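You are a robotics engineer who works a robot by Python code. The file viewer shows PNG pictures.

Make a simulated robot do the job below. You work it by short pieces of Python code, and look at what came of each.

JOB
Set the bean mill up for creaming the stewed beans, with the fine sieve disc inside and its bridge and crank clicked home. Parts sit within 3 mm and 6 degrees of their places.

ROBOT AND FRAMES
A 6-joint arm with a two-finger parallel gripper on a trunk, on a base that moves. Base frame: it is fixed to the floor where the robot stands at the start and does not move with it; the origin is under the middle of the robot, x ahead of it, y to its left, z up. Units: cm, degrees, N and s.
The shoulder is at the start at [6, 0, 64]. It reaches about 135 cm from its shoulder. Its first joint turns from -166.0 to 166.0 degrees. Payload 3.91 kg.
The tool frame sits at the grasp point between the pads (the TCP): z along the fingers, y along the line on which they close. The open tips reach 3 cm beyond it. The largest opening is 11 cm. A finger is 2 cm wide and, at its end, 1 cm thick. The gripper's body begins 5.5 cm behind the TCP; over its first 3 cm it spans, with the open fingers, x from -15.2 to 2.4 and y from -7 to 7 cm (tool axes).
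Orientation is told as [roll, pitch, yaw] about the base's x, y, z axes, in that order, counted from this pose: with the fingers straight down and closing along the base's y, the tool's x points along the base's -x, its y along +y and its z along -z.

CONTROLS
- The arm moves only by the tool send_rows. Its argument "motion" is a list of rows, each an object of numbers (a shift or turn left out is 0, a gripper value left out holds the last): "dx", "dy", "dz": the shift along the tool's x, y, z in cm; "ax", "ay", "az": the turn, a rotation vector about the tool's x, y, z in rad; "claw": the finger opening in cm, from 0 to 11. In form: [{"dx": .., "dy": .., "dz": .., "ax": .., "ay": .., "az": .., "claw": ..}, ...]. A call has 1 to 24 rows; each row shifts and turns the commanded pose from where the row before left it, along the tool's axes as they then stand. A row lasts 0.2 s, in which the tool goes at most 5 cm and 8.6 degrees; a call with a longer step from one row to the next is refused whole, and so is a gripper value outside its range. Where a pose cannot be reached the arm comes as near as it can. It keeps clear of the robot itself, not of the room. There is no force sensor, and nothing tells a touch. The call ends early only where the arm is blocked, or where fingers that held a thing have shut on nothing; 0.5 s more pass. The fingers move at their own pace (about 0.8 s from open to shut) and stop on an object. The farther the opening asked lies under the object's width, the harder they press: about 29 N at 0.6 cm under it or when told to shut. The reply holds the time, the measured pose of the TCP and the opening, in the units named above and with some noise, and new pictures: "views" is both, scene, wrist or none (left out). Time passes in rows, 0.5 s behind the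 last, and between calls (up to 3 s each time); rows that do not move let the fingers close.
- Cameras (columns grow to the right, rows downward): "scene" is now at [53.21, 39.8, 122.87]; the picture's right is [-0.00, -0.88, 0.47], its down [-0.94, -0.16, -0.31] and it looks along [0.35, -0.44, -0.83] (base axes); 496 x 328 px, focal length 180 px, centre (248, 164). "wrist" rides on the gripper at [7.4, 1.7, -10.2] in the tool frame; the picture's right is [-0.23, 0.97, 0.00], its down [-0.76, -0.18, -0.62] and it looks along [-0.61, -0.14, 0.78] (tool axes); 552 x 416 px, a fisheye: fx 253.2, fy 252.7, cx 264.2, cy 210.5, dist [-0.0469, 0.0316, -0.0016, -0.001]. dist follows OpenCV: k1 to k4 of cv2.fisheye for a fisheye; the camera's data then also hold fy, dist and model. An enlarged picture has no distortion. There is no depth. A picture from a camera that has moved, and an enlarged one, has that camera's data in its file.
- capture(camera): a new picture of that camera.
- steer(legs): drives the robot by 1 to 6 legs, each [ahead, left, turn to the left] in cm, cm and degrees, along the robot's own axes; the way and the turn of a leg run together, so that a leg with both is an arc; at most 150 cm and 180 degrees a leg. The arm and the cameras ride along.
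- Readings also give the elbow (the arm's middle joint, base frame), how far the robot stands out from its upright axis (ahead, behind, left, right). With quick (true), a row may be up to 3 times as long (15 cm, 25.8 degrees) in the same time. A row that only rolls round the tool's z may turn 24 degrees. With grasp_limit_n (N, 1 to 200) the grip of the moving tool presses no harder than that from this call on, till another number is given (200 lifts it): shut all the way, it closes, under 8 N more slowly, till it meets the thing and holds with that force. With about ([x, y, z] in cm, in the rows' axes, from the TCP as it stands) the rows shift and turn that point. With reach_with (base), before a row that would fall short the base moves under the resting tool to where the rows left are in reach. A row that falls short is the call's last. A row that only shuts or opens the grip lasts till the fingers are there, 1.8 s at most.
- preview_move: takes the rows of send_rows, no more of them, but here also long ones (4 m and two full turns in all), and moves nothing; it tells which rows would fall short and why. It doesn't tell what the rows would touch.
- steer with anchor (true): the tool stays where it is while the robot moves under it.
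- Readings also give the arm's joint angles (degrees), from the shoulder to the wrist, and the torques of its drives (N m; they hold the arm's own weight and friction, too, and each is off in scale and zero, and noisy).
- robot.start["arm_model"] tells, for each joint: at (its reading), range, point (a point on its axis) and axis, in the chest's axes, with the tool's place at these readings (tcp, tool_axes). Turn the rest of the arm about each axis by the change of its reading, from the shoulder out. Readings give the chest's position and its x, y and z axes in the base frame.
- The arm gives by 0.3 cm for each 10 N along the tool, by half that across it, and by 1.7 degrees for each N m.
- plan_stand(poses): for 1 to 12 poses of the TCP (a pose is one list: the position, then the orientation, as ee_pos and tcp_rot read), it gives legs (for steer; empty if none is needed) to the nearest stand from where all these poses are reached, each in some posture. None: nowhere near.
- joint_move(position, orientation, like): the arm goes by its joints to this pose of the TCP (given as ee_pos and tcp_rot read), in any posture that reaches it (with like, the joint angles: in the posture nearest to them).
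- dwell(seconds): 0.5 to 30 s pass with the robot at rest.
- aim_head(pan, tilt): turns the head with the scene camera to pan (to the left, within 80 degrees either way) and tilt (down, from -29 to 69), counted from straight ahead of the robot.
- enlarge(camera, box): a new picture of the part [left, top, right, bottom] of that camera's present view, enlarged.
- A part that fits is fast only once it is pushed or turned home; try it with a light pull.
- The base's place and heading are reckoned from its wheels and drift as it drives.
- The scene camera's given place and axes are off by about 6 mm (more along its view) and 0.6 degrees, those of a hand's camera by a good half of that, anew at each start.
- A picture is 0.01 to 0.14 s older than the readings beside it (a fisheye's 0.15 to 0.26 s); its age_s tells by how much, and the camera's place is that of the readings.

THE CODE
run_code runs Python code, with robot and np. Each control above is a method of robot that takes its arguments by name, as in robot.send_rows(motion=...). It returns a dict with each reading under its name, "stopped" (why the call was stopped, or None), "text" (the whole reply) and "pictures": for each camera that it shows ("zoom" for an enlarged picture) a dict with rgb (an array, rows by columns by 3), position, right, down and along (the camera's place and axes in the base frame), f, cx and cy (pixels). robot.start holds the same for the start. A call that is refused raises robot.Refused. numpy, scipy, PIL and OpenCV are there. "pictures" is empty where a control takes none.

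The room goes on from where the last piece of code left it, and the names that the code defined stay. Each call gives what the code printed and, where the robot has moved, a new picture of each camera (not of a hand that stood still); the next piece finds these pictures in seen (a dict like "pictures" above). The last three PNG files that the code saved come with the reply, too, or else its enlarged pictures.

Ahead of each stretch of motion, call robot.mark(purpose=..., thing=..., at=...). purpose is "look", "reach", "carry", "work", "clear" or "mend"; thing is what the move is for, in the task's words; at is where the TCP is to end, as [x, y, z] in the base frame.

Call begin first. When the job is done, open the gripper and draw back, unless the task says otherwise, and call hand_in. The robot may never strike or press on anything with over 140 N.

Request:
begin()

```text
The code runs in /workdir/runs/start0.
time_s: 0.0
ee_pos: [39.06, 43.62, 116.97]
tcp_rot: [0.0, -0.1, 0.0]
finger_gap: 11.01
joint angles: [-53.0, -3.2, 0.0, 82.9, -0.1, 100.0, 52.9]
joint torques: [-0.32, -20.63, -2.79, -23.03, 0.37, -0.2, -0.44]
elbow: [6.84, 1.43, 123.35]
robot x, y, heading: [0.06, -0.15, 0.0]
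stands out: [54.4, 30.5, 50.6, 30.5]
chest position: [6.18, 0.25, 64.02]
chest axes: [[1.0, 0.0, -0.002], [0.0, 1.0, -0.0014], [0.002, 0.0014, 1.0]]
head pan, tilt: [-28.0, -20.3]
at 0 s; pictures: scene, wrist
```

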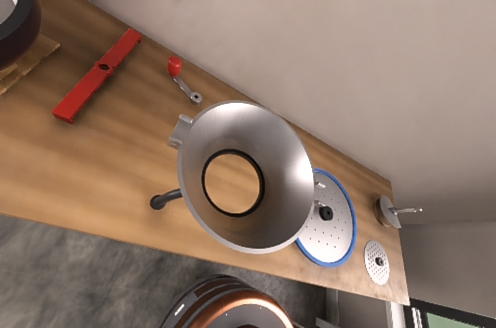

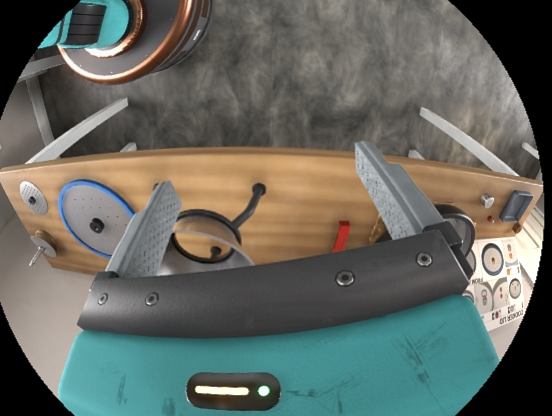

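```python
import json
print({k:(v if k not in('pictures','text') else None) for k,v in robot.start.items()})
for k,p in robot.start['pictures'].items():
    print(k,{a:b for a,b in p.items() if a!='rgb'})
from PIL import Image
def sv(p,name,s=1):
    im=Image.fromarray(p['rgb'] if isinstance(p,dict) else p)
    if s!=1: im=im.resize((int(im.width*s),int(im.height*s)),Image.LANCZOS)
    im.save(name)
sv(robot.start['pictures']['scene'],'a.png',3)
sv(robot.start['pictures']['wrist'],'b.png',2.5)
```

```text
{'stopped': None, 'text': None, 'time_s': 0.0, 'ee_pos': [39.06, 43.62, 116.97], 'tcp_rot': [0.0, -0.1, 0.0], 'finger_gap': 11.01, 'joint angles': [-53.0, -3.2, 0.0, 82.9, -0.1, 100.0, 52.9], 'joint torques': [-0.32, -20.63, -2.79, -23.03, 0.37, -0.2, -0.44], 'elbow': [6.84, 1.43, 123.35], 'robot x, y, heading': [0.06, -0.15, 0.0], 'stands out': [54.4, 30.5, 50.6, 30.5], 'chest position': [6.18, 0.25, 64.02], 'chest axes': [[1.0, 0.0, -0.002], [0.0, 1.0, -0.0014], [0.002, 0.0014, 1.0]], 'head pan, tilt': [-28.0, -20.3], 'pictures': None, 'arm_model': {'at': [-52.98, -3.16, 0.0, 82.92, -0.13, 100.05, 52.93], 'range': [[-164.0, 164.0], [-84.0, 118.0], [0.0, 0.0], [2.0, 147.0], [-164.0, 164.0], [-115.0, 115.0], [-172.0, 172.0]], 'point': [[-0.1, -0.07, -14.94], [-0.13, -0.09, 0.06], [-0.75, -0.9, 17.82], [0.57, 0.91, 59.51], [10.43, 14.0, 67.21], [32.47, 43.23, 73.91], [32.51, 43.24, 66.91]], 'axis': [[0.002, 0.0014, -1.0], [-0.7984, 0.6021, -0.0008], [0.0, 0.0, 0.0], [-0.7984, 0.6021, -0.0008], [0.5922, 0.7855, 0.1799], [-0.7981, 0.6025, -0.003], [0.0057, 0.0026, -1.0]], 'slides': [False, False, False, False, False, False, False], 'tcp': [32.59, 43.28, 53.41], 'tool_axes': [[-1.0, -0.0005, -0.0057], [-0.0005, 1.0, 0.0026], [0.0057, 0.0026, -1.0]]}}
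scene {'position': array([ 53.21,  39.8 , 122.87]), 'right': array([-4.000e-04, -8.831e-01,  4.692e-01]), 'down': array([-0.9376, -0.1629, -0.3073]), 'along': array([ 0.3478, -0.44  , -0.8279]), 'f': 180.4, 'cx': 248.0, 'cy': 164.0, 'age_s': 0.034}
wrist {'position': array([ 31.67,  45.33, 127.19]), 'right': array([ 0.227 ,  0.9739, -0.0014]), 'down': array([ 0.7604, -0.1764,  0.625 ]), 'along': array([ 0.6085, -0.143 , -0.7806]), 'f': 253.2, 'cx': 264.2, 'cy': 210.5, 'fy': 252.7, 'dist': array([-0.0469,  0.0316, -0.0016, -0.001 ]), 'model': 'fisheye', 'age_s': 0.215}
at 0 s; pictures: a.png, b.png
```

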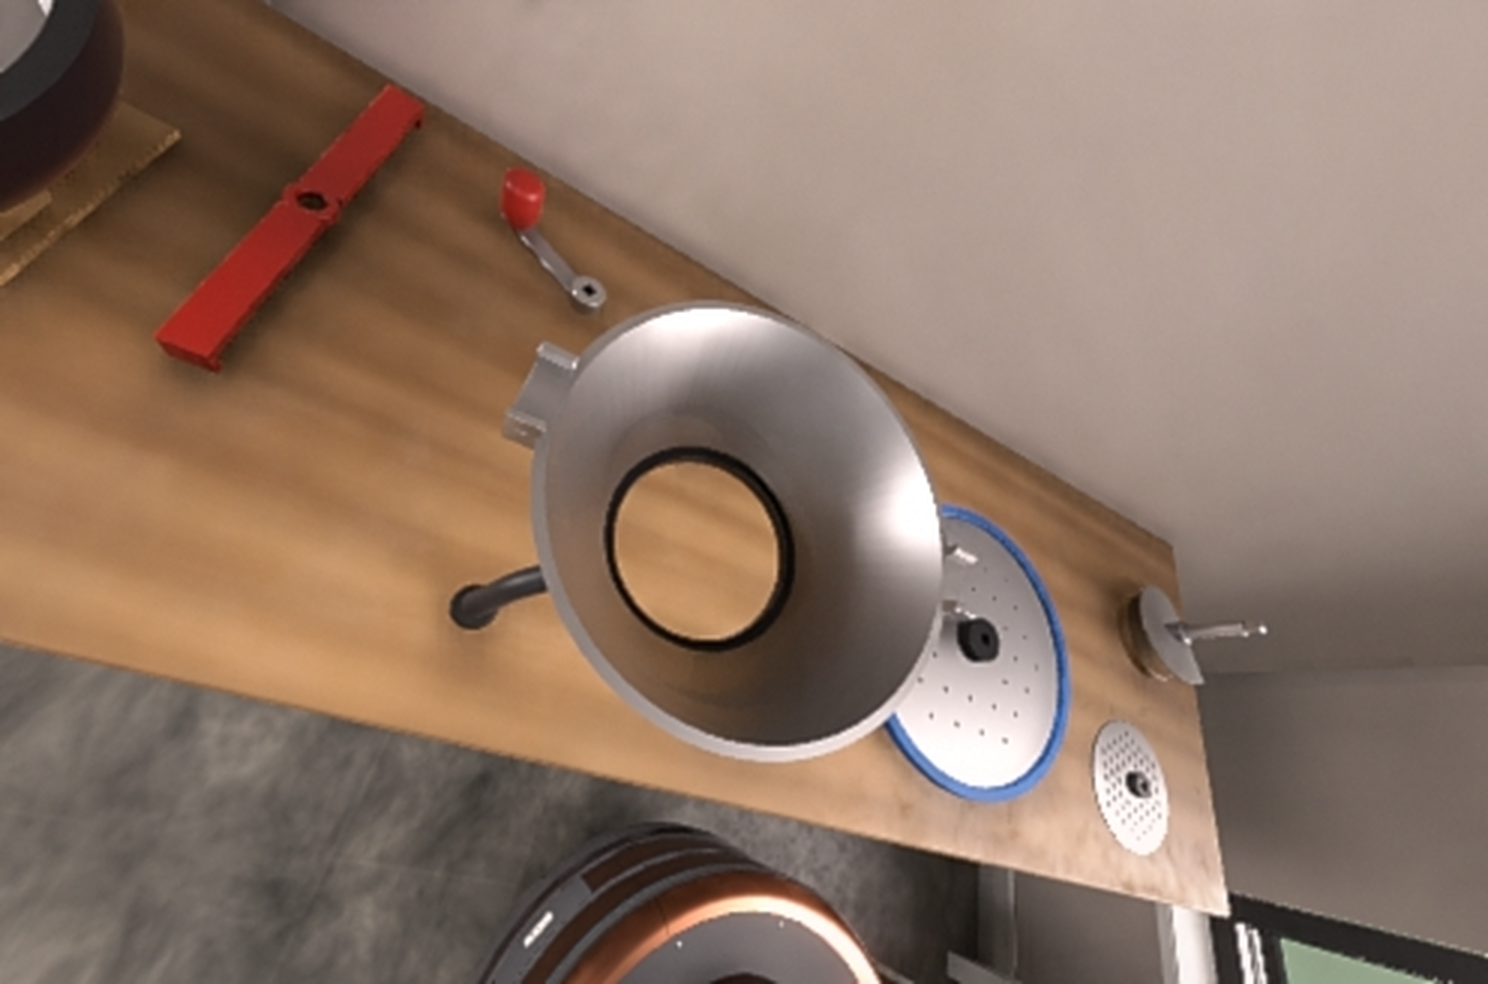

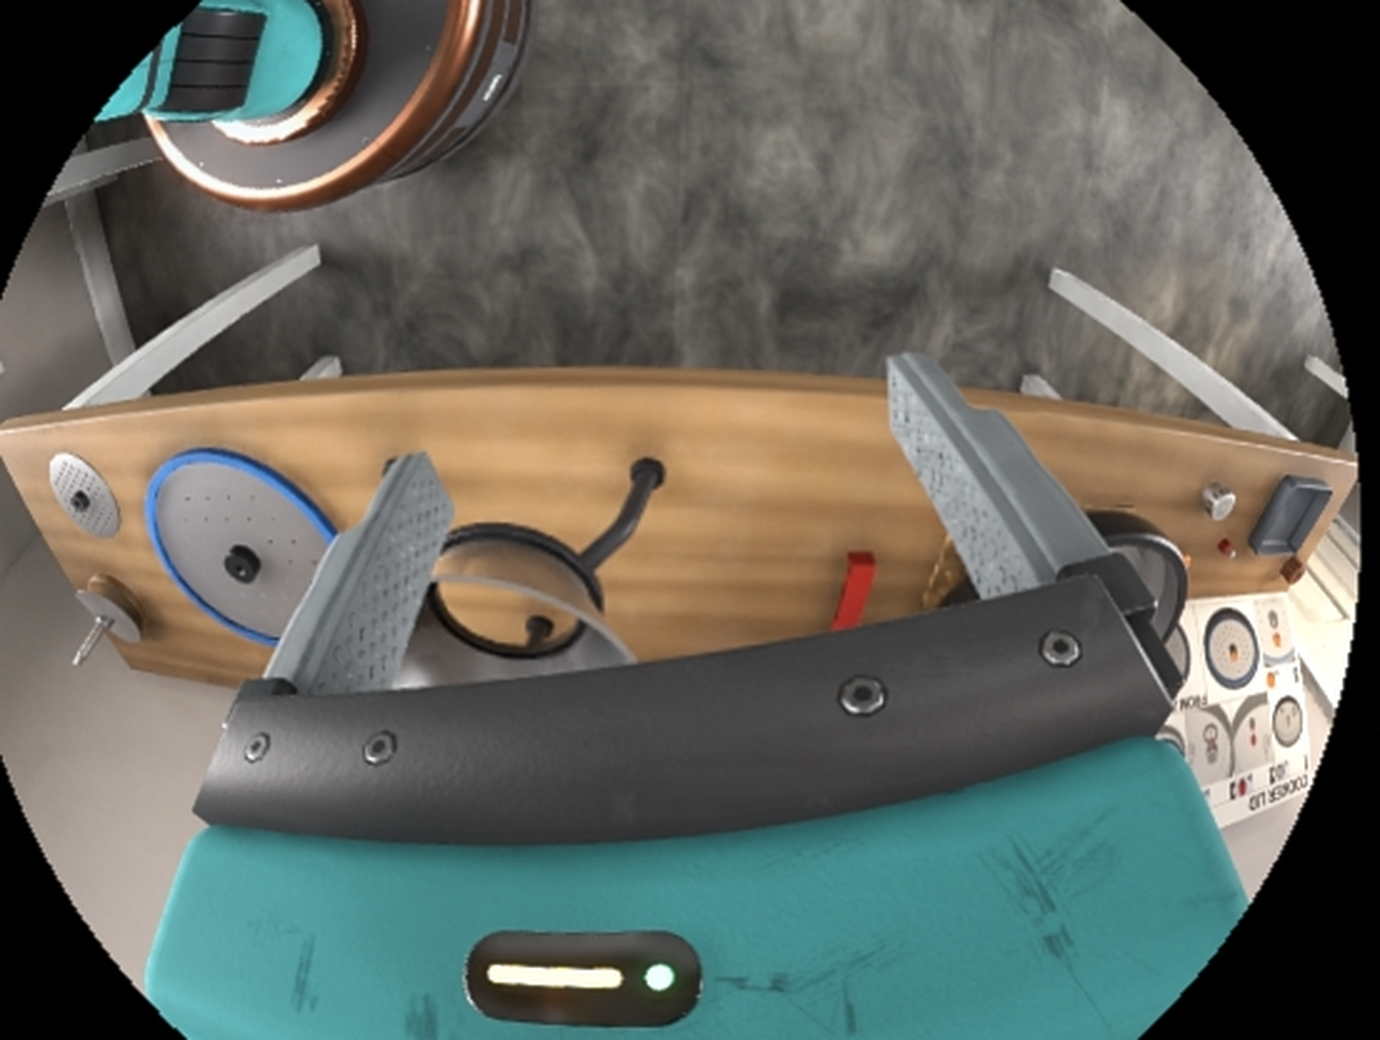

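```python
def zoom(cam,box,name=None):
    r=robot.enlarge(camera=cam,box=box)
    p=r['pictures']['zoom']
    if name: sv(p,name)
    return p
z1=zoom('scene',[345,225,420,300],'z1.png')
z2=zoom('scene',[360,180,435,245],'z2.png')
z3=zoom('scene',[280,155,370,275],'z3.png')
print({a:b for a,b in z1.items() if a!='rgb'}, z1['rgb'].shape)
```

```text
{'position': array([ 53.21,  39.8 , 122.87]), 'right': array([-4.000e-04, -8.831e-01,  4.692e-01]), 'down': array([-0.9376, -0.1629, -0.3073]), 'along': array([ 0.3478, -0.44  , -0.8279]), 'f': 788.8, 'cx': -340.2, 'cy': -266.8, 'age_s': 0.034} (328, 496, 3)
at 0 s; pictures: z1.png, z2.png, z3.png
```

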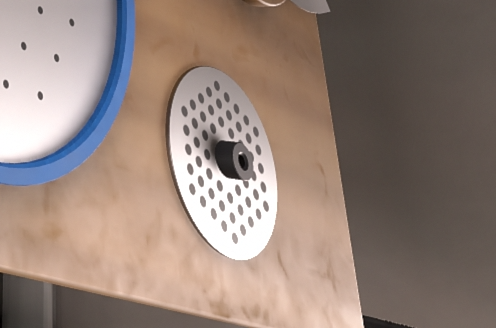

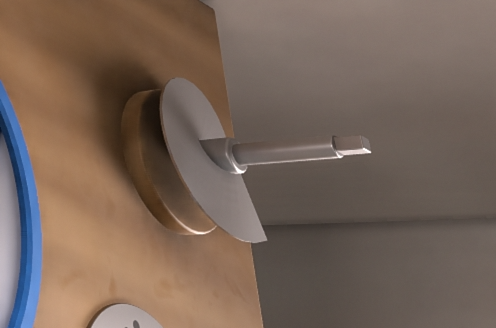

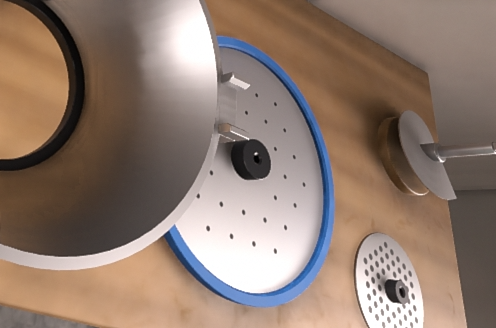

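```python
z1=zoom('wrist',[440,170,552,260],'z1.png')
z2=zoom('wrist',[450,230,540,340],'z2.png')
z3=zoom('wrist',[0,160,150,280],'z3.png')
print({a:b for a,b in z1.items() if a!='rgb'}, z1['rgb'].shape)
```

```text
{'position': array([ 31.67,  45.33, 127.19]), 'right': array([ 0.227 ,  0.9739, -0.0014]), 'down': array([ 0.7604, -0.1764,  0.625 ]), 'along': array([ 0.6085, -0.143 , -0.7806]), 'f': 128.7, 'cx': 275.8, 'cy': 275.8, 'age_s': 0.215} (552, 552, 3)
at 0 s; pictures: z1.png, z2.png, z3.png
```

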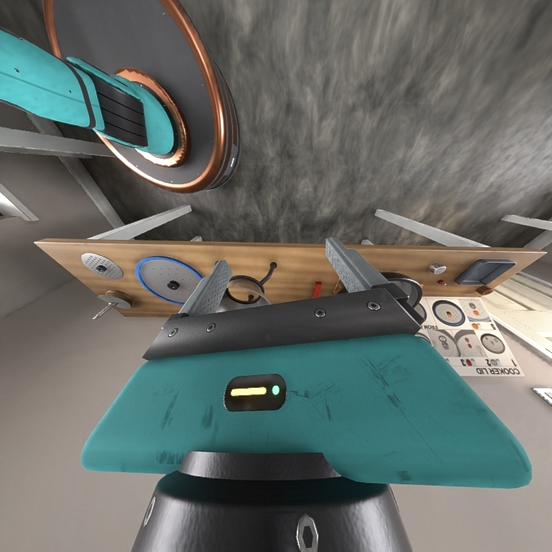

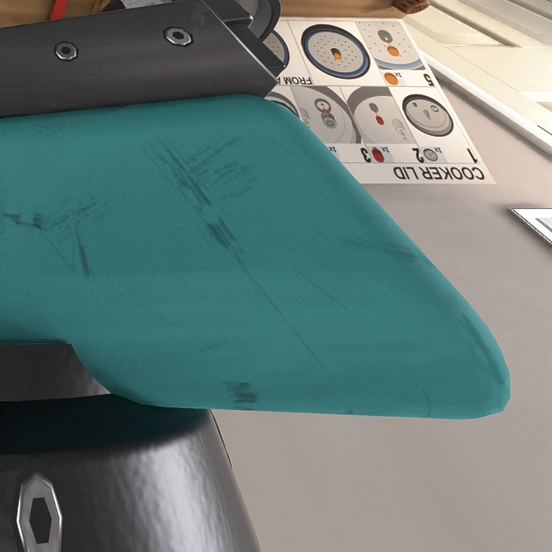

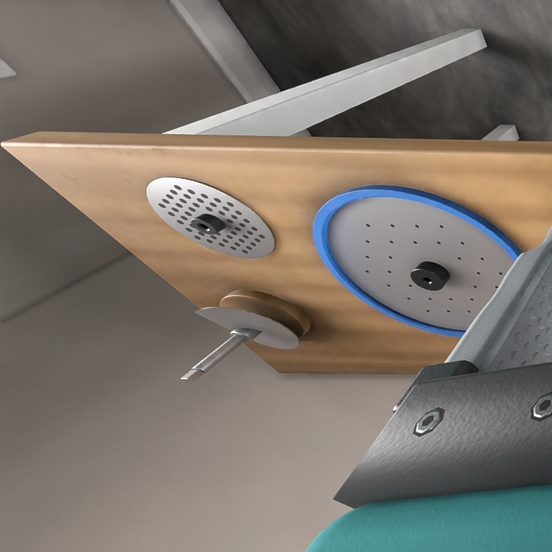

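```python
z1=zoom('wrist',[465,180,520,235],'z1.png')
print({a:b for a,b in z1.items() if a!='rgb'}, z1['rgb'].shape)
z2=zoom('scene',[40,15,220,135],'z2.png')
z3=zoom('scene',[150,90,330,260],'z3.png')
```

```text
{'position': array([ 31.67,  45.33, 127.19]), 'right': array([ 0.227 ,  0.9739, -0.0014]), 'down': array([ 0.7604, -0.1764,  0.625 ]), 'along': array([ 0.6085, -0.143 , -0.7806]), 'f': 878.6, 'cx': -918.5, 'cy': 293.2, 'age_s': 0.215} (552, 552, 3)
at 0 s; pictures: z1.png, z2.png, z3.png
```

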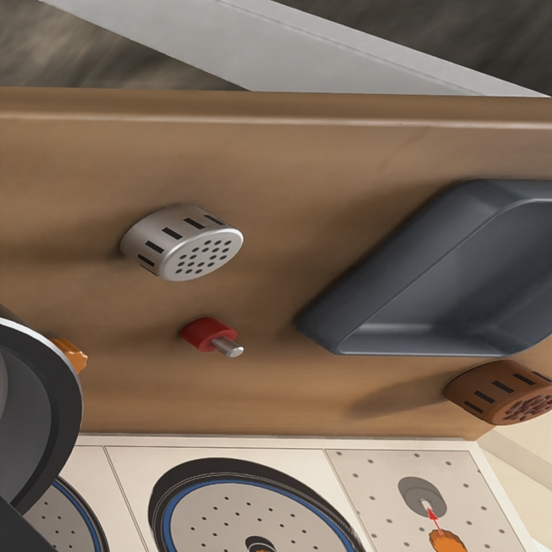

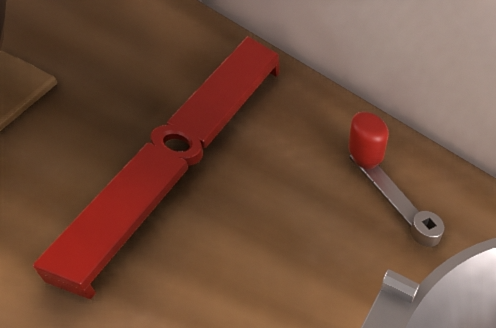

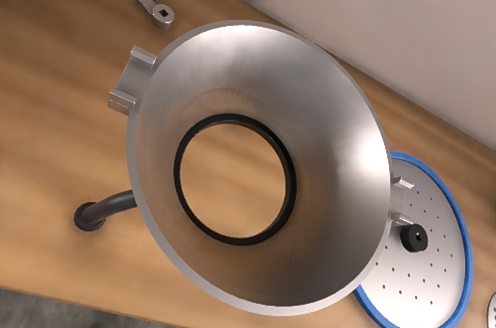

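```python
import cv2
from scipy.spatial.transform import Rotation as Rot
from scipy.optimize import least_squares
np.set_printoptions(precision=2,suppress=True,linewidth=150)
def ray(p,u,v):
    if p.get('model')=='fisheye':
        x=(u-p['cx'])/p['f']; y=(v-p['cy'])/p['fy']; td=np.hypot(x,y); k=p['dist']; t=td
        for i in range(30):
            t=td/(1+k[0]*t**2+k[1]*t**4+k[2]*t**6+k[3]*t**8)
        s=np.sin(t)/max(td,1e-9)
        d=np.array([x*s,y*s,np.cos(t)])
    else:
        d=np.array([(u-p['cx'])/p['f'],(v-p['cy'])/p.get('fy',p['f']),1.0])
    w=d[0]*np.array(p['right'])+d[1]*np.array(p['down'])+d[2]*np.array(p['along'])
    return np.array(p['position'],float),w/np.linalg.norm(w)
def proj(p,X):
    X=np.atleast_2d(np.array(X,float))-p['position']
    x=X@p['right'];y=X@p['down'];z=X@p['along']
    if p.get('model')=='fisheye':
        r=np.hypot(x,y);t=np.arctan2(r,z);k=p['dist']
        td=t*(1+k[0]*t**2+k[1]*t**4+k[2]*t**6+k[3]*t**8)
        return np.c_[p['cx']+p['f']*td*x/r,p['cy']+p['fy']*td*y/r]
    return np.c_[p['cx']+p['f']*x/z,p['cy']+p.get('fy',p['f'])*y/z]
def onz(p,u,v,z):
    o,d=ray(p,u,v); return o+d*(z-o[2])/d[2]
def tri(*obs):
    A=np.zeros((3,3));b=np.zeros(3);R=[]
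    for p,u,v in obs:
        o,d=ray(p,u,v);M=np.eye(3)-np.outer(d,d);A+=M;b+=M@o;R.append((o,M))
    X=np.linalg.solve(A,b)
    return X,np.array([np.linalg.norm(M@(X-o)) for o,M in R])
S0=robot.start['pictures']['scene'];W0=robot.start['pictures']['wrist']
print('foot',tri((S0,472/3,607/3),(W0,647/2.5,472/2.5)))
print('blue knob',tri((S0,983/3,638/3),(W0,239/2.5,568/2.5)))
print('disc knob',tri((S0,1143/3,785/3),(W0,78/2.5,502/2.5)))
print('rotor top',tri((S0,1265/3,629/3),(W0,75/2.5,661/2.5)))
print('table corner',tri((S0,1228/3,914/3),(W0,0/2.5,432/2.5)))
print('table corner2',tri((S0,1172/3,545/3),(W0,133/2.5,669/2.5)))
print('bridge corner',tri((S0,157/3,340/3),(W0,874/2.5,562/2.5)))
```

```text
foot (array([57.87, 38.47, 86.73]), array([0.36, 0.36]))
blue knob (array([58.02, -5.17, 87.33]), array([0.52, 0.52]))
disc knob (array([ 44.25, -26.4 ,  86.84]), array([0.32, 0.32]))
rotor top (array([ 59.55, -36.71,  97.02]), array([0.23, 0.23]))
table corner (array([ 31.65, -36.3 ,  86.29]), array([0.22, 0.22]))
table corner2 (array([ 72.75, -48.47,  85.99]), array([0.33, 0.33]))
bridge corner (array([70.11, 55.34, 88.25]), array([0.06, 0.06]))
at 0 s; pictures: none, as the robot has not moved
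```

```python
def topdown(p,x0,x1,y0,y1,z,s):
    xs=np.arange(x1,x0,-1/s);ys=np.arange(y1,y0,-1/s)
    X,Y=np.meshgrid(xs,ys,indexing='ij')
    P=np.c_[X.ravel(),Y.ravel(),np.full(X.size,z)]
    uv=proj(p,P).astype(np.float32)
    if p.get('model')!='fisheye':
        uv[(P-p['position'])@p['along']<=0]=-10
    return cv2.remap(p['rgb'],uv[:,0].reshape(X.shape),uv[:,1].reshape(X.shape),cv2.INTER_CUBIC)
def grid(im,x0,x1,y0,y1,s,st):
    im=im.copy();ov=im.copy()
    for x in np.arange(np.ceil(x0/st)*st,x1,st):
        r=int(round((x1-x)*s));cv2.line(ov,(0,r),(im.shape[1],r),(0,255,0),1)
    for y in np.arange(np.ceil(y0/st)*st,y1,st):
        c=int(round((y1-y)*s));cv2.line(ov,(c,0),(c,im.shape[0]),(0,255,0),1)
    im=cv2.addWeighted(im,.75,ov,.25,0)
    for x in np.arange(np.ceil(x0/st)*st,x1,st):
        r=int(round((x1-x)*s));cv2.putText(im,'%g'%x,(2,r-2),0,0.4,(255,255,0),1)
    for y in np.arange(np.ceil(y0/st)*st,y1,st):
        c=int(round((y1-y)*s));cv2.putText(im,'%g'%y,(c+2,12),0,0.4,(0,255,255),1)
    return im
def td(p,x0,x1,y0,y1,z,s,st): return grid(topdown(p,x0,x1,y0,y1,z,s),x0,x1,y0,y1,s,st)
sv(np.vstack([td(S0,25,125,-55,140,85.8,7,10),td(W0,25,125,-55,140,85.8,7,10)]),'a.png')
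```

```text
at 0 s; pictures: a.png
```

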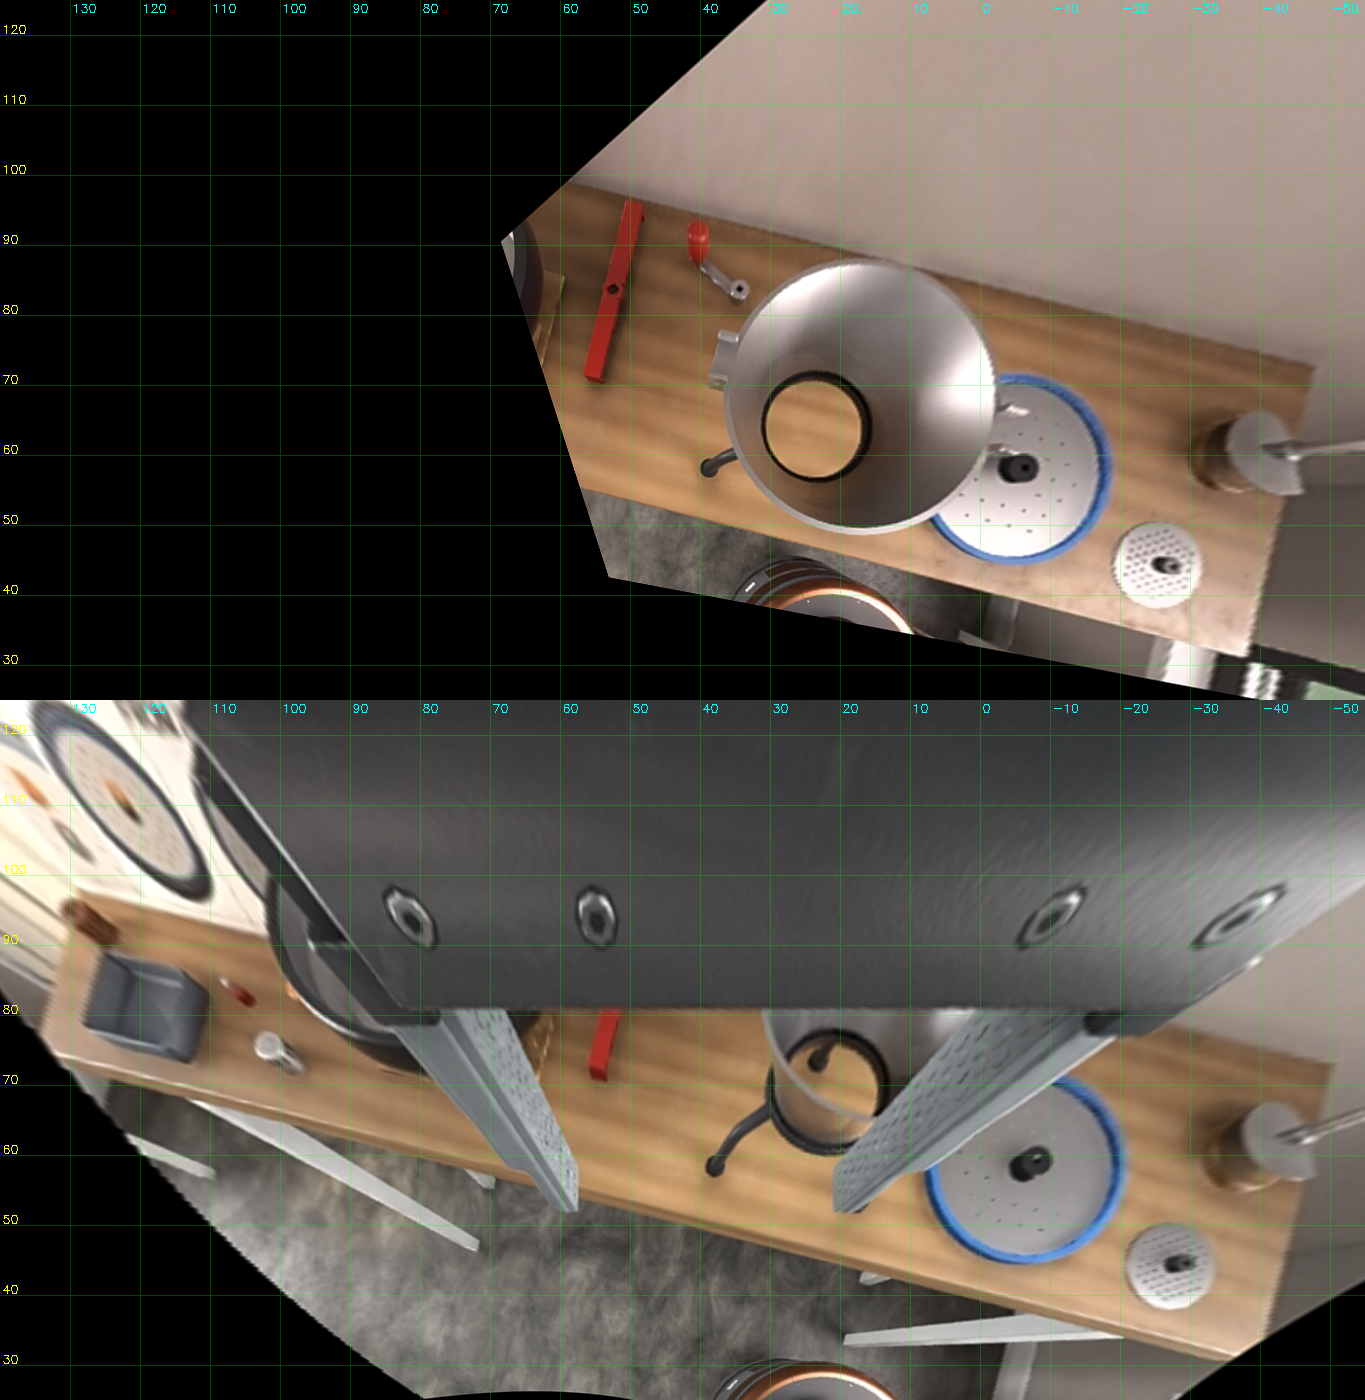

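```python
DB={}
def zoom(cam,box,name=None,key=None,s=1):
    r=robot.enlarge(camera=cam,box=[float(b) for b in box])
    p=r['pictures']['zoom']; p['cam']=cam; p['ee']=r.get('ee_pos'); p['rot']=r.get('tcp_rot'); p['head']=r.get('head pan, tilt')
    if name: sv(p,name,s)
    if key: DB[key]=p
    return p
def cap(cam,name=None,key=None,s=1):
    r=robot.capture(camera=cam)
    p=r['pictures'][cam]; p['cam']=cam; p['ee']=r.get('ee_pos'); p['rot']=r.get('tcp_rot'); p['head']=r.get('head pan, tilt')
    if name: sv(p,name,s)
    if key: DB[key]=p
    return p
r=robot.capture(camera='scene'); print(r['text'], r.keys())
zoom('scene',[145,52,228,107],'z1.png','s0_crank',2)
zoom('scene',[140,102,223,157],'z2.png','s0_earL',2)
zoom('scene',[280,168,363,223],'z3.png','s0_earR',2)
zoom('scene',[30,80,113,135],None,'s0_br1')
zoom('scene',[75,22,158,77],None,'s0_br2')
zoom('scene',[125,95,365,258],None,'s0_bowl')
zoom('scene',[170,140,296,223],None,'s0_ring')
zoom('scene',[335,236,418,291],None,'s0_disc')
zoom('scene',[355,183,438,238],None,'s0_rotor')
zoom('wrist',[150,170,280,290],None,'w0_bowl')
zoom('wrist',[10,170,110,275],None,'w0_right')
DB['S0']=S0;DB['W0']=W0
```

```text
taken dict_keys(['stopped', 'text', 'taken', 'pictures'])
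at 0 s; pictures: z1.png, z2.png, z3.png
```

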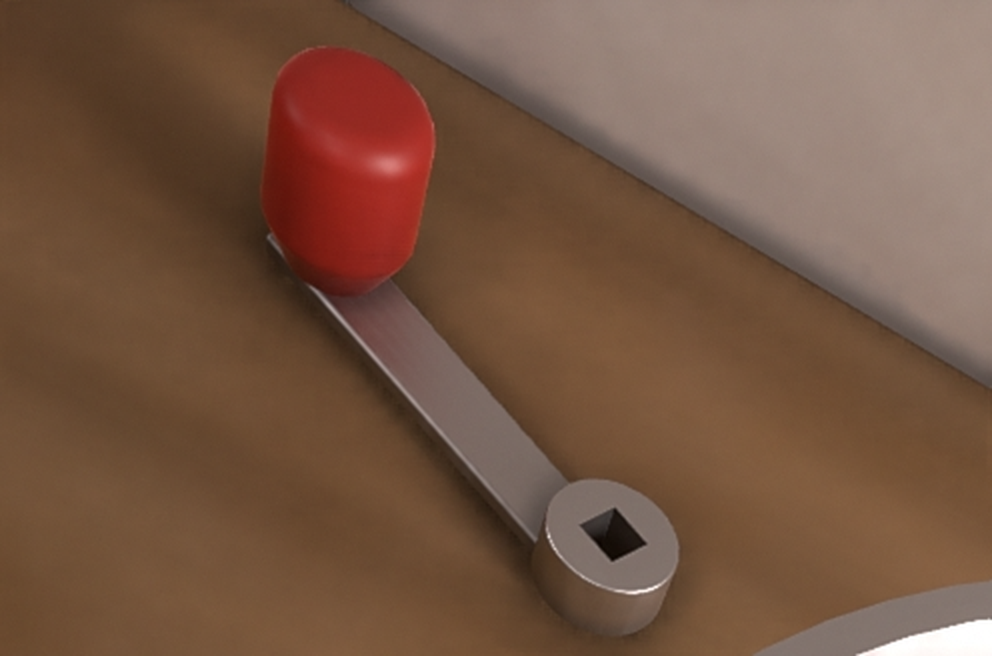

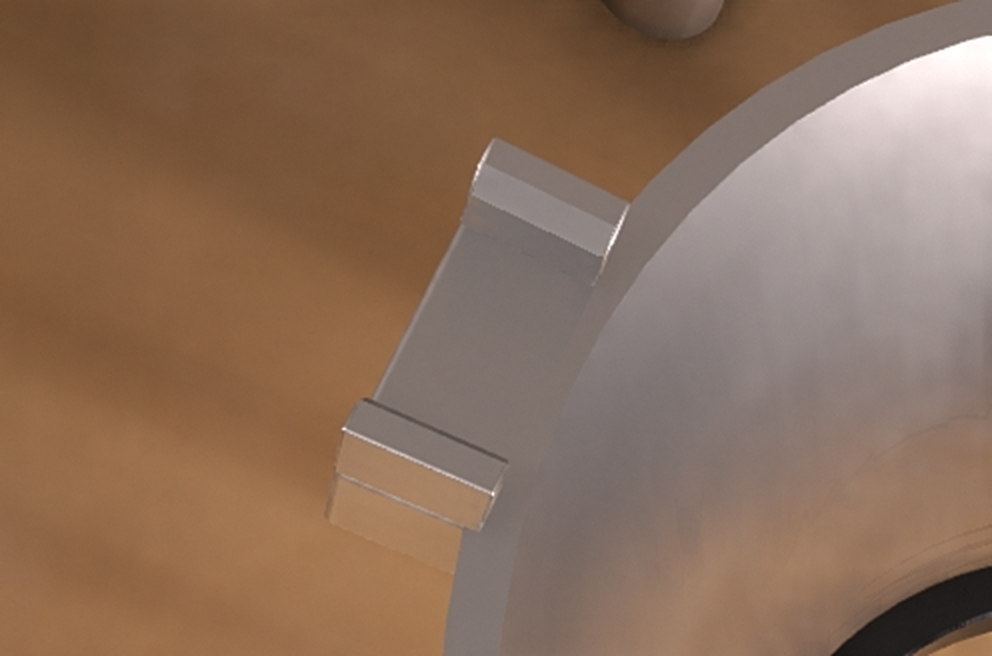

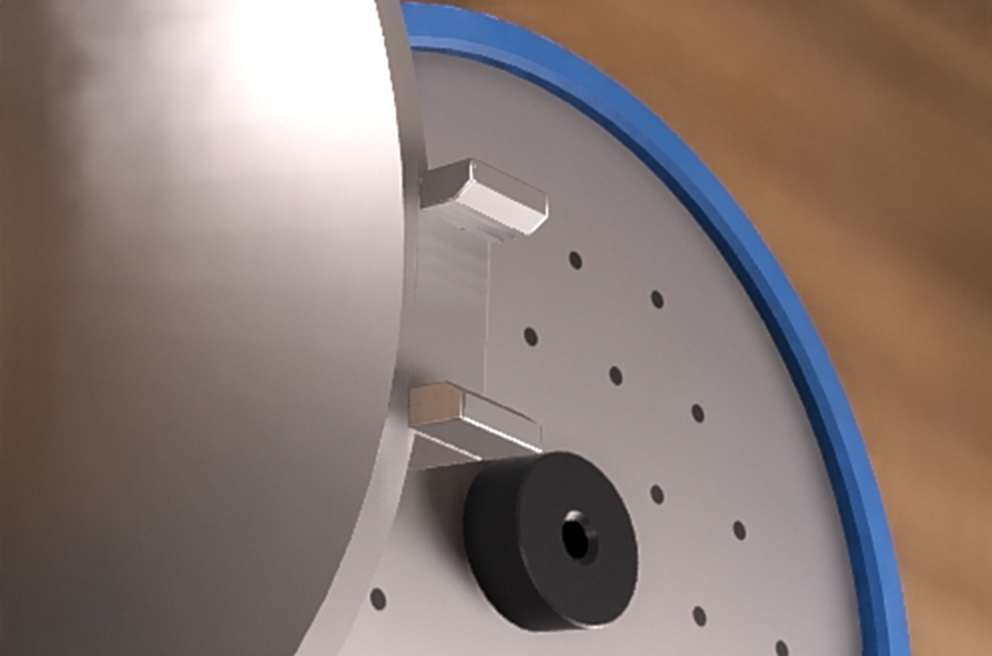

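```python
R0=np.diag([-1.,1,-1])
def RR(rpy): return Rot.from_euler('xyz',rpy,degrees=True).as_matrix()@R0
def RPY(R): return Rot.from_matrix(R@R0).as_euler('xyz',degrees=True)
cmd={'p':np.array(robot.start['ee_pos'],float),'R':RR([0,0,0]),'claw':11.0}
last=robot.start
LOG=[]
def path(wps,v=4.0,w=7.5,rad=3.0,ease=True,start=None):
    """wps: list of (pos,rpy[,claw]); rounded polyline, eased; gives list of (p,R,claw)"""
    st=start or cmd
    P=[st['p']];Rs=[st['R']];C=[st['claw']]
    for wp in wps:
        P.append(np.array(wp[0],float));Rs.append(RR(wp[1]) if np.shape(wp[1])==(3,) else wp[1]);C.append(wp[2] if len(wp)>2 else C[-1])
    T=[0]
    for i in range(1,len(P)):
        a=np.degrees(Rot.from_matrix(Rs[i-1].T@Rs[i]).magnitude())
        T.append(T[-1]+max(np.linalg.norm(P[i]-P[i-1])/v,a/w,0.05))
    T=np.array(T)
    from scipy.spatial.transform import Slerp
    sl=Slerp(T,Rot.from_matrix(np.array(Rs)))
    Pm=np.array(P)
    lin=lambda t:np.array([np.interp(t,T,Pm[:,k]) for k in range(3)])
    def pos(t):
        for i in range(1,len(P)-1):
            h=min(rad/v,(T[i]-T[i-1])/2,(T[i+1]-T[i])/2)
            if abs(t-T[i])<h:
                s=(t-T[i]+h)/(2*h); return (1-s)**2*lin(T[i]-h)+2*s*(1-s)*Pm[i]+s*s*lin(T[i]+h)
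        return lin(t)
    n=max(1,int(np.ceil(T[-1])))
    if ease:
        while True:
            sp=np.minimum(1,np.minimum((np.arange(n)+1)/2.5,(n-np.arange(n))/3.0))
            if sp.sum()>=T[-1]: break
            n+=1
    else: sp=np.ones(n)
    ts=np.minimum(np.cumsum(sp)/sp.sum()*T[-1],T[-1])
    return [(pos(t),sl(t).as_matrix(),float(np.interp(t,T,C))) for t in ts]
def torows(ps):
    p,R=cmd['p'],cmd['R'];rows=[]
    for q,Q,c in ps:
        d=R.T@(q-p);a=Rot.from_matrix(R.T@Q).as_rotvec()
        rows.append(dict(dx=float(d[0]),dy=float(d[1]),dz=float(d[2]),ax=float(a[0]),ay=float(a[1]),az=float(a[2]),claw=float(np.clip(c,0,11))))
        p,R=q,Q
    return rows
def rep(r):
    print('t',r['time_s'],'ee',r['ee_pos'],'rot',r['tcp_rot'],'gap',r['finger_gap'],'| cmd',cmd['p'],RPY(cmd['R']),'| stopped',r['stopped'])
    print('   q',r['joint angles'],'tau',r['joint torques'])
def send(ps,quiet=False,**kw):
    global last
    for i in range(0,len(ps),24):
        part=ps[i:i+24]
        r=robot.send_rows(motion=torows(part),**kw)
        cmd['p'],cmd['R'],cmd['claw']=part[-1]
        last=r;LOG.append((dict(cmd),{k:v for k,v in r.items() if k!='pictures'}))
        if not quiet or r['stopped']: rep(r)
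        if r['stopped']: print(r['text']);break
    return r
def go(wps,v=4.0,w=7.5,rad=3.0,**kw): return send(path(wps,v,w,rad),**kw)
def grip(c,**kw): return send([(cmd['p'],cmd['R'],c)],**kw)
def prev(wps):
    ps=[(np.array(w[0],float),RR(w[1]) if np.shape(w[1])==(3,) else w[1],cmd['claw']) for w in wps]
    r=robot.preview_move(motion=torows(ps)); print(r['text']); return r
def zoom(cam,box,name=None,key=None,s=1):
    r=robot.enlarge(camera=cam,box=[float(b) for b in box])
    p=r['pictures']['zoom']; p['cam']=cam; p['ee']=np.array(last['ee_pos']); p['rot']=np.array(last['tcp_rot']); p['head']=last.get('head pan, tilt')
    if name: sv(p,name,s)
    if key: DB[key]=p
    return p
def cap(cam,name=None,key=None,s=1):
    r=robot.capture(camera=cam)
    p=r['pictures'][cam]; p['cam']=cam; p['ee']=np.array(last['ee_pos']); p['rot']=np.array(last['tcp_rot']); p['head']=last.get('head pan, tilt')
    if name: sv(p,name,s)
    if key: DB[key]=p
    return p
for k,p in DB.items():
    p['ee']=np.array(last['ee_pos']); p['rot']=np.array(last['tcp_rot']); p['head']=last['head pan, tilt']
S0['cam']='scene';W0['cam']='wrist'
prev([([48,5,115],[0,0,0])])
robot.mark(purpose='reach',thing='fine sieve disc',at=[48,5,115])
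r=go([([48,5,115],[0,0,0],6)])
print(r['text'])
print(cap('scene')['position'])
```

```text
every row is in reach
t 3.9 ee [48.03, 4.9, 115.23] rot [0.3, 0.2, 0.0] gap 5.9 | cmd [ 48.   5. 115.] [0. 0. 0.] | stopped None
   q [-6.5, -15.3, 0.0, 96.0, 0.2, 99.3, 6.6] tau [-0.23, -7.7, -2.7, -22.34, 0.29, -0.04, -0.43]
time_s: 3.9
ee_pos: [48.03, 4.9, 115.23]
tcp_rot: [0.3, 0.2, 0.0]
finger_gap: 5.9
joint angles: [-6.5, -15.3, 0.0, 96.0, 0.2, 99.3, 6.6]
joint torques: [-0.23, -7.7, -2.7, -22.34, 0.29, -0.04, -0.43]
elbow: [-4.98, -1.48, 122.47]
joints allow a turn about the tool's z of: [160.0, -170.0]
robot x, y, heading: [0.06, -0.15, 0.0]
stands out: [63.4, 30.5, 30.5, 30.5]
chest position: [6.07, -0.04, 64.04]
chest axes: [[1.0, 0.0, -0.0016], [0.0, 1.0, -0.0001], [0.0016, 0.0001, 1.0]]
head pan, tilt: [-28.0, -20.3]
[ 62.18   1.05 120.9 ]
at 4 s; pictures: scene, wrist
```

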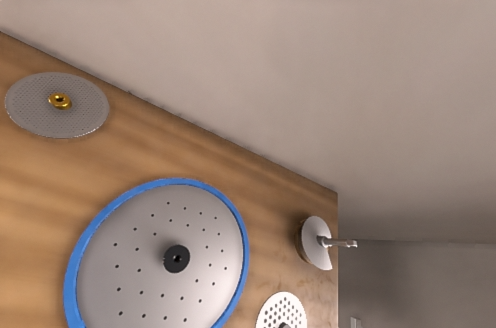

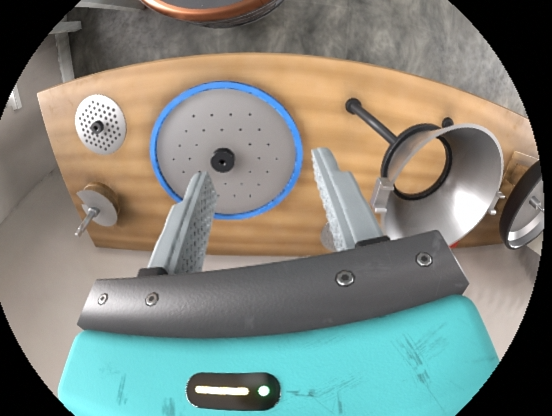

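```python
S1=cap('scene',key='S1');W1=cap('wrist',key='W1')
zoom('scene',[0,65,120,145],'z1.png','s1_fine',2)
zoom('scene',[20,74,103,129],'z2.png','s1_fine2',2)
zoom('scene',[285,213,368,272],'z3.png','s1_rotor',2)
zoom('wrist',[365,115,515,265],None,'w1_bowl',2)
zoom('wrist',[60,175,130,245],None,'w1_rotor',2)
zoom('wrist',[65,90,135,160],None,'w1_disc',2)
zoom('wrist',[145,70,310,235],None,'w1_blue',2)
zoom('scene',[55,170,290,328],None,'s1_blue',2)
print(onz(S1,59,101,86))
```

```text
[81.5  16.78 86.  ]
at 4 s; pictures: z1.png, z2.png, z3.png
```

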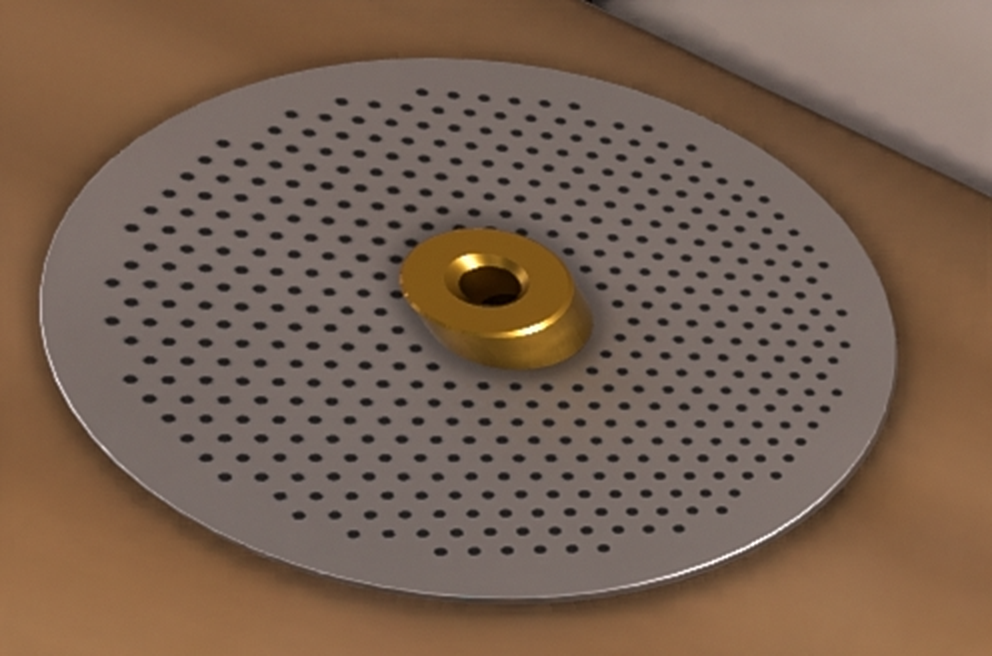

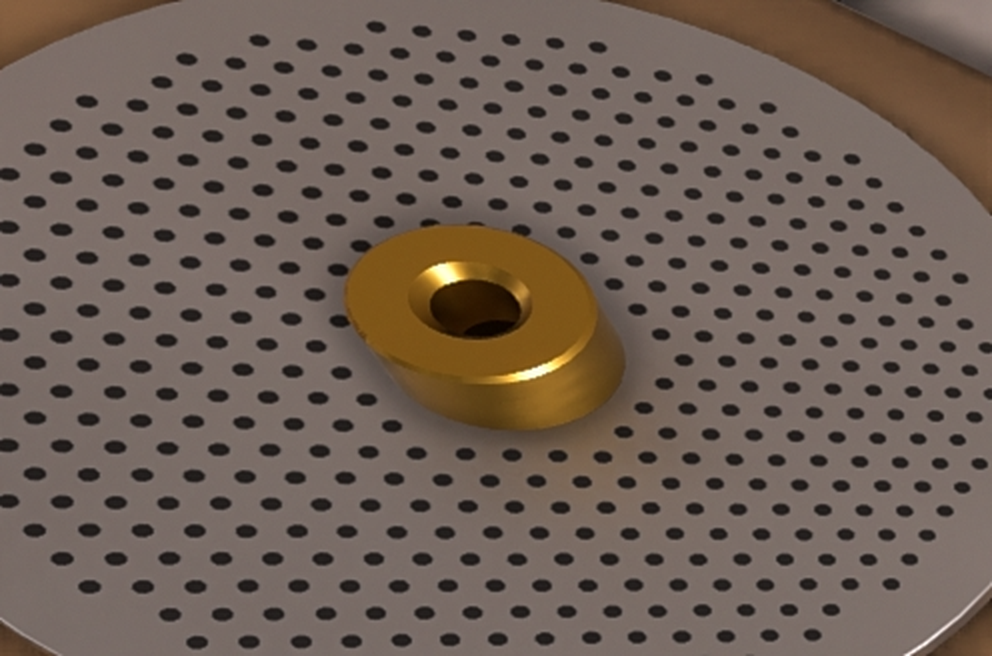

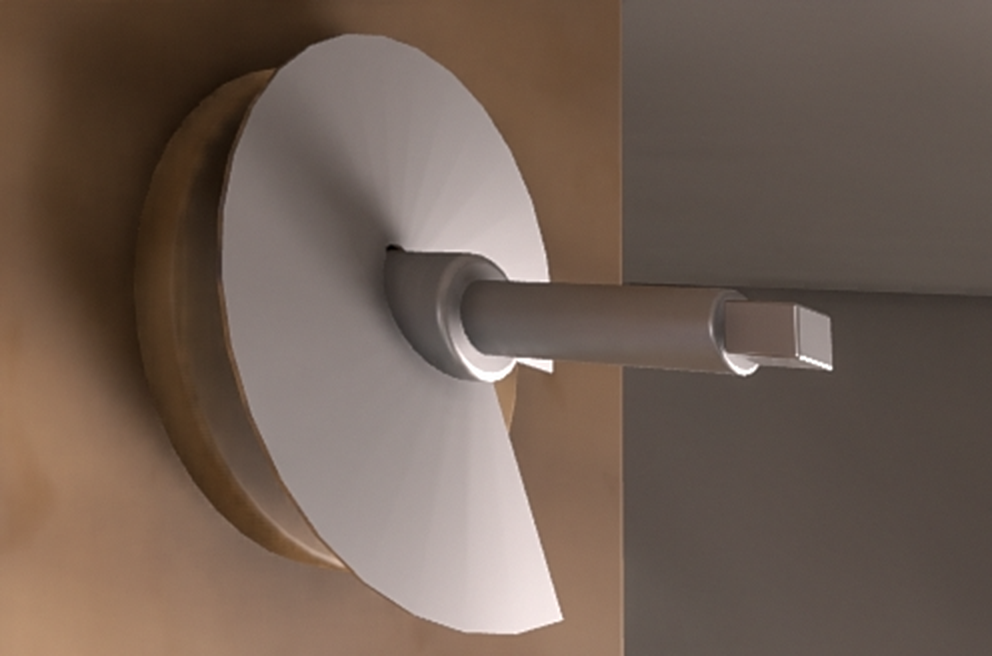

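```python
for k in ['S1','W1','s1_fine','w1_bowl']:
    print(k,{a:np.round(b,4).tolist() if a not in('model','cam') else b for a,b in DB[k].items() if a!='rgb'})
sv(np.hstack([DB['w1_bowl']['rgb'],DB['w1_blue']['rgb'],DB['w1_rotor']['rgb']]),'a.png')
sv(td(S1,40,100,-50,30,85.8,16,5),'b.png')
sv(W1,'c.png',2.5)
```

```text
S1 {'position': [62.18, 1.05, 120.9], 'right': [0.0008, -0.885, 0.4656], 'down': [-0.9389, -0.1609, -0.3042], 'along': [0.3441, -0.4369, -0.8311], 'f': 180.4, 'cx': 248.0, 'cy': 164.0, 'age_s': 0.041, 'cam': 'scene', 'ee': [48.03, 4.9, 115.23], 'rot': [0.3, 0.2, 0.0], 'head': [-28.0, -20.3]}
W1 {'position': [40.61, 6.56, 125.26], 'right': [0.2279, 0.9737, 0.0041], 'down': [0.7631, -0.1812, 0.6203], 'along': [0.6047, -0.1382, -0.7843], 'f': 253.2, 'cx': 264.2, 'cy': 210.5, 'fy': 252.7, 'dist': [-0.0469, 0.0316, -0.0016, -0.001], 'model': 'fisheye', 'age_s': 0.188, 'cam': 'wrist', 'ee': [48.03, 4.9, 115.23], 'rot': [0.3, 0.2, 0.0], 'head': [-28.0, -20.3]}
s1_fine {'position': [62.18, 1.05, 120.9], 'right': [0.0008, -0.885, 0.4656], 'down': [-0.9389, -0.1609, -0.3042], 'along': [0.3441, -0.4369, -0.8311], 'f': 739.5, 'cx': 1016.8, 'cy': 405.9, 'age_s': 0.041, 'cam': 'scene', 'ee': [48.03, 4.9, 115.23], 'rot': [0.3, 0.2, 0.0], 'head': [-28.0, -20.3]}
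w1_bowl {'position': [40.61, 6.56, 125.26], 'right': [0.2279, 0.9737, 0.0041], 'down': [0.7631, -0.1812, 0.6203], 'along': [0.6047, -0.1382, -0.7843], 'f': 420.4, 'cx': -178.7, 'cy': 340.5, 'age_s': 0.188, 'cam': 'wrist', 'ee': [48.03, 4.9, 115.23], 'rot': [0.3, 0.2, 0.0], 'head': [-28.0, -20.3]}
at 4 s; pictures: a.png, b.png, c.png
```

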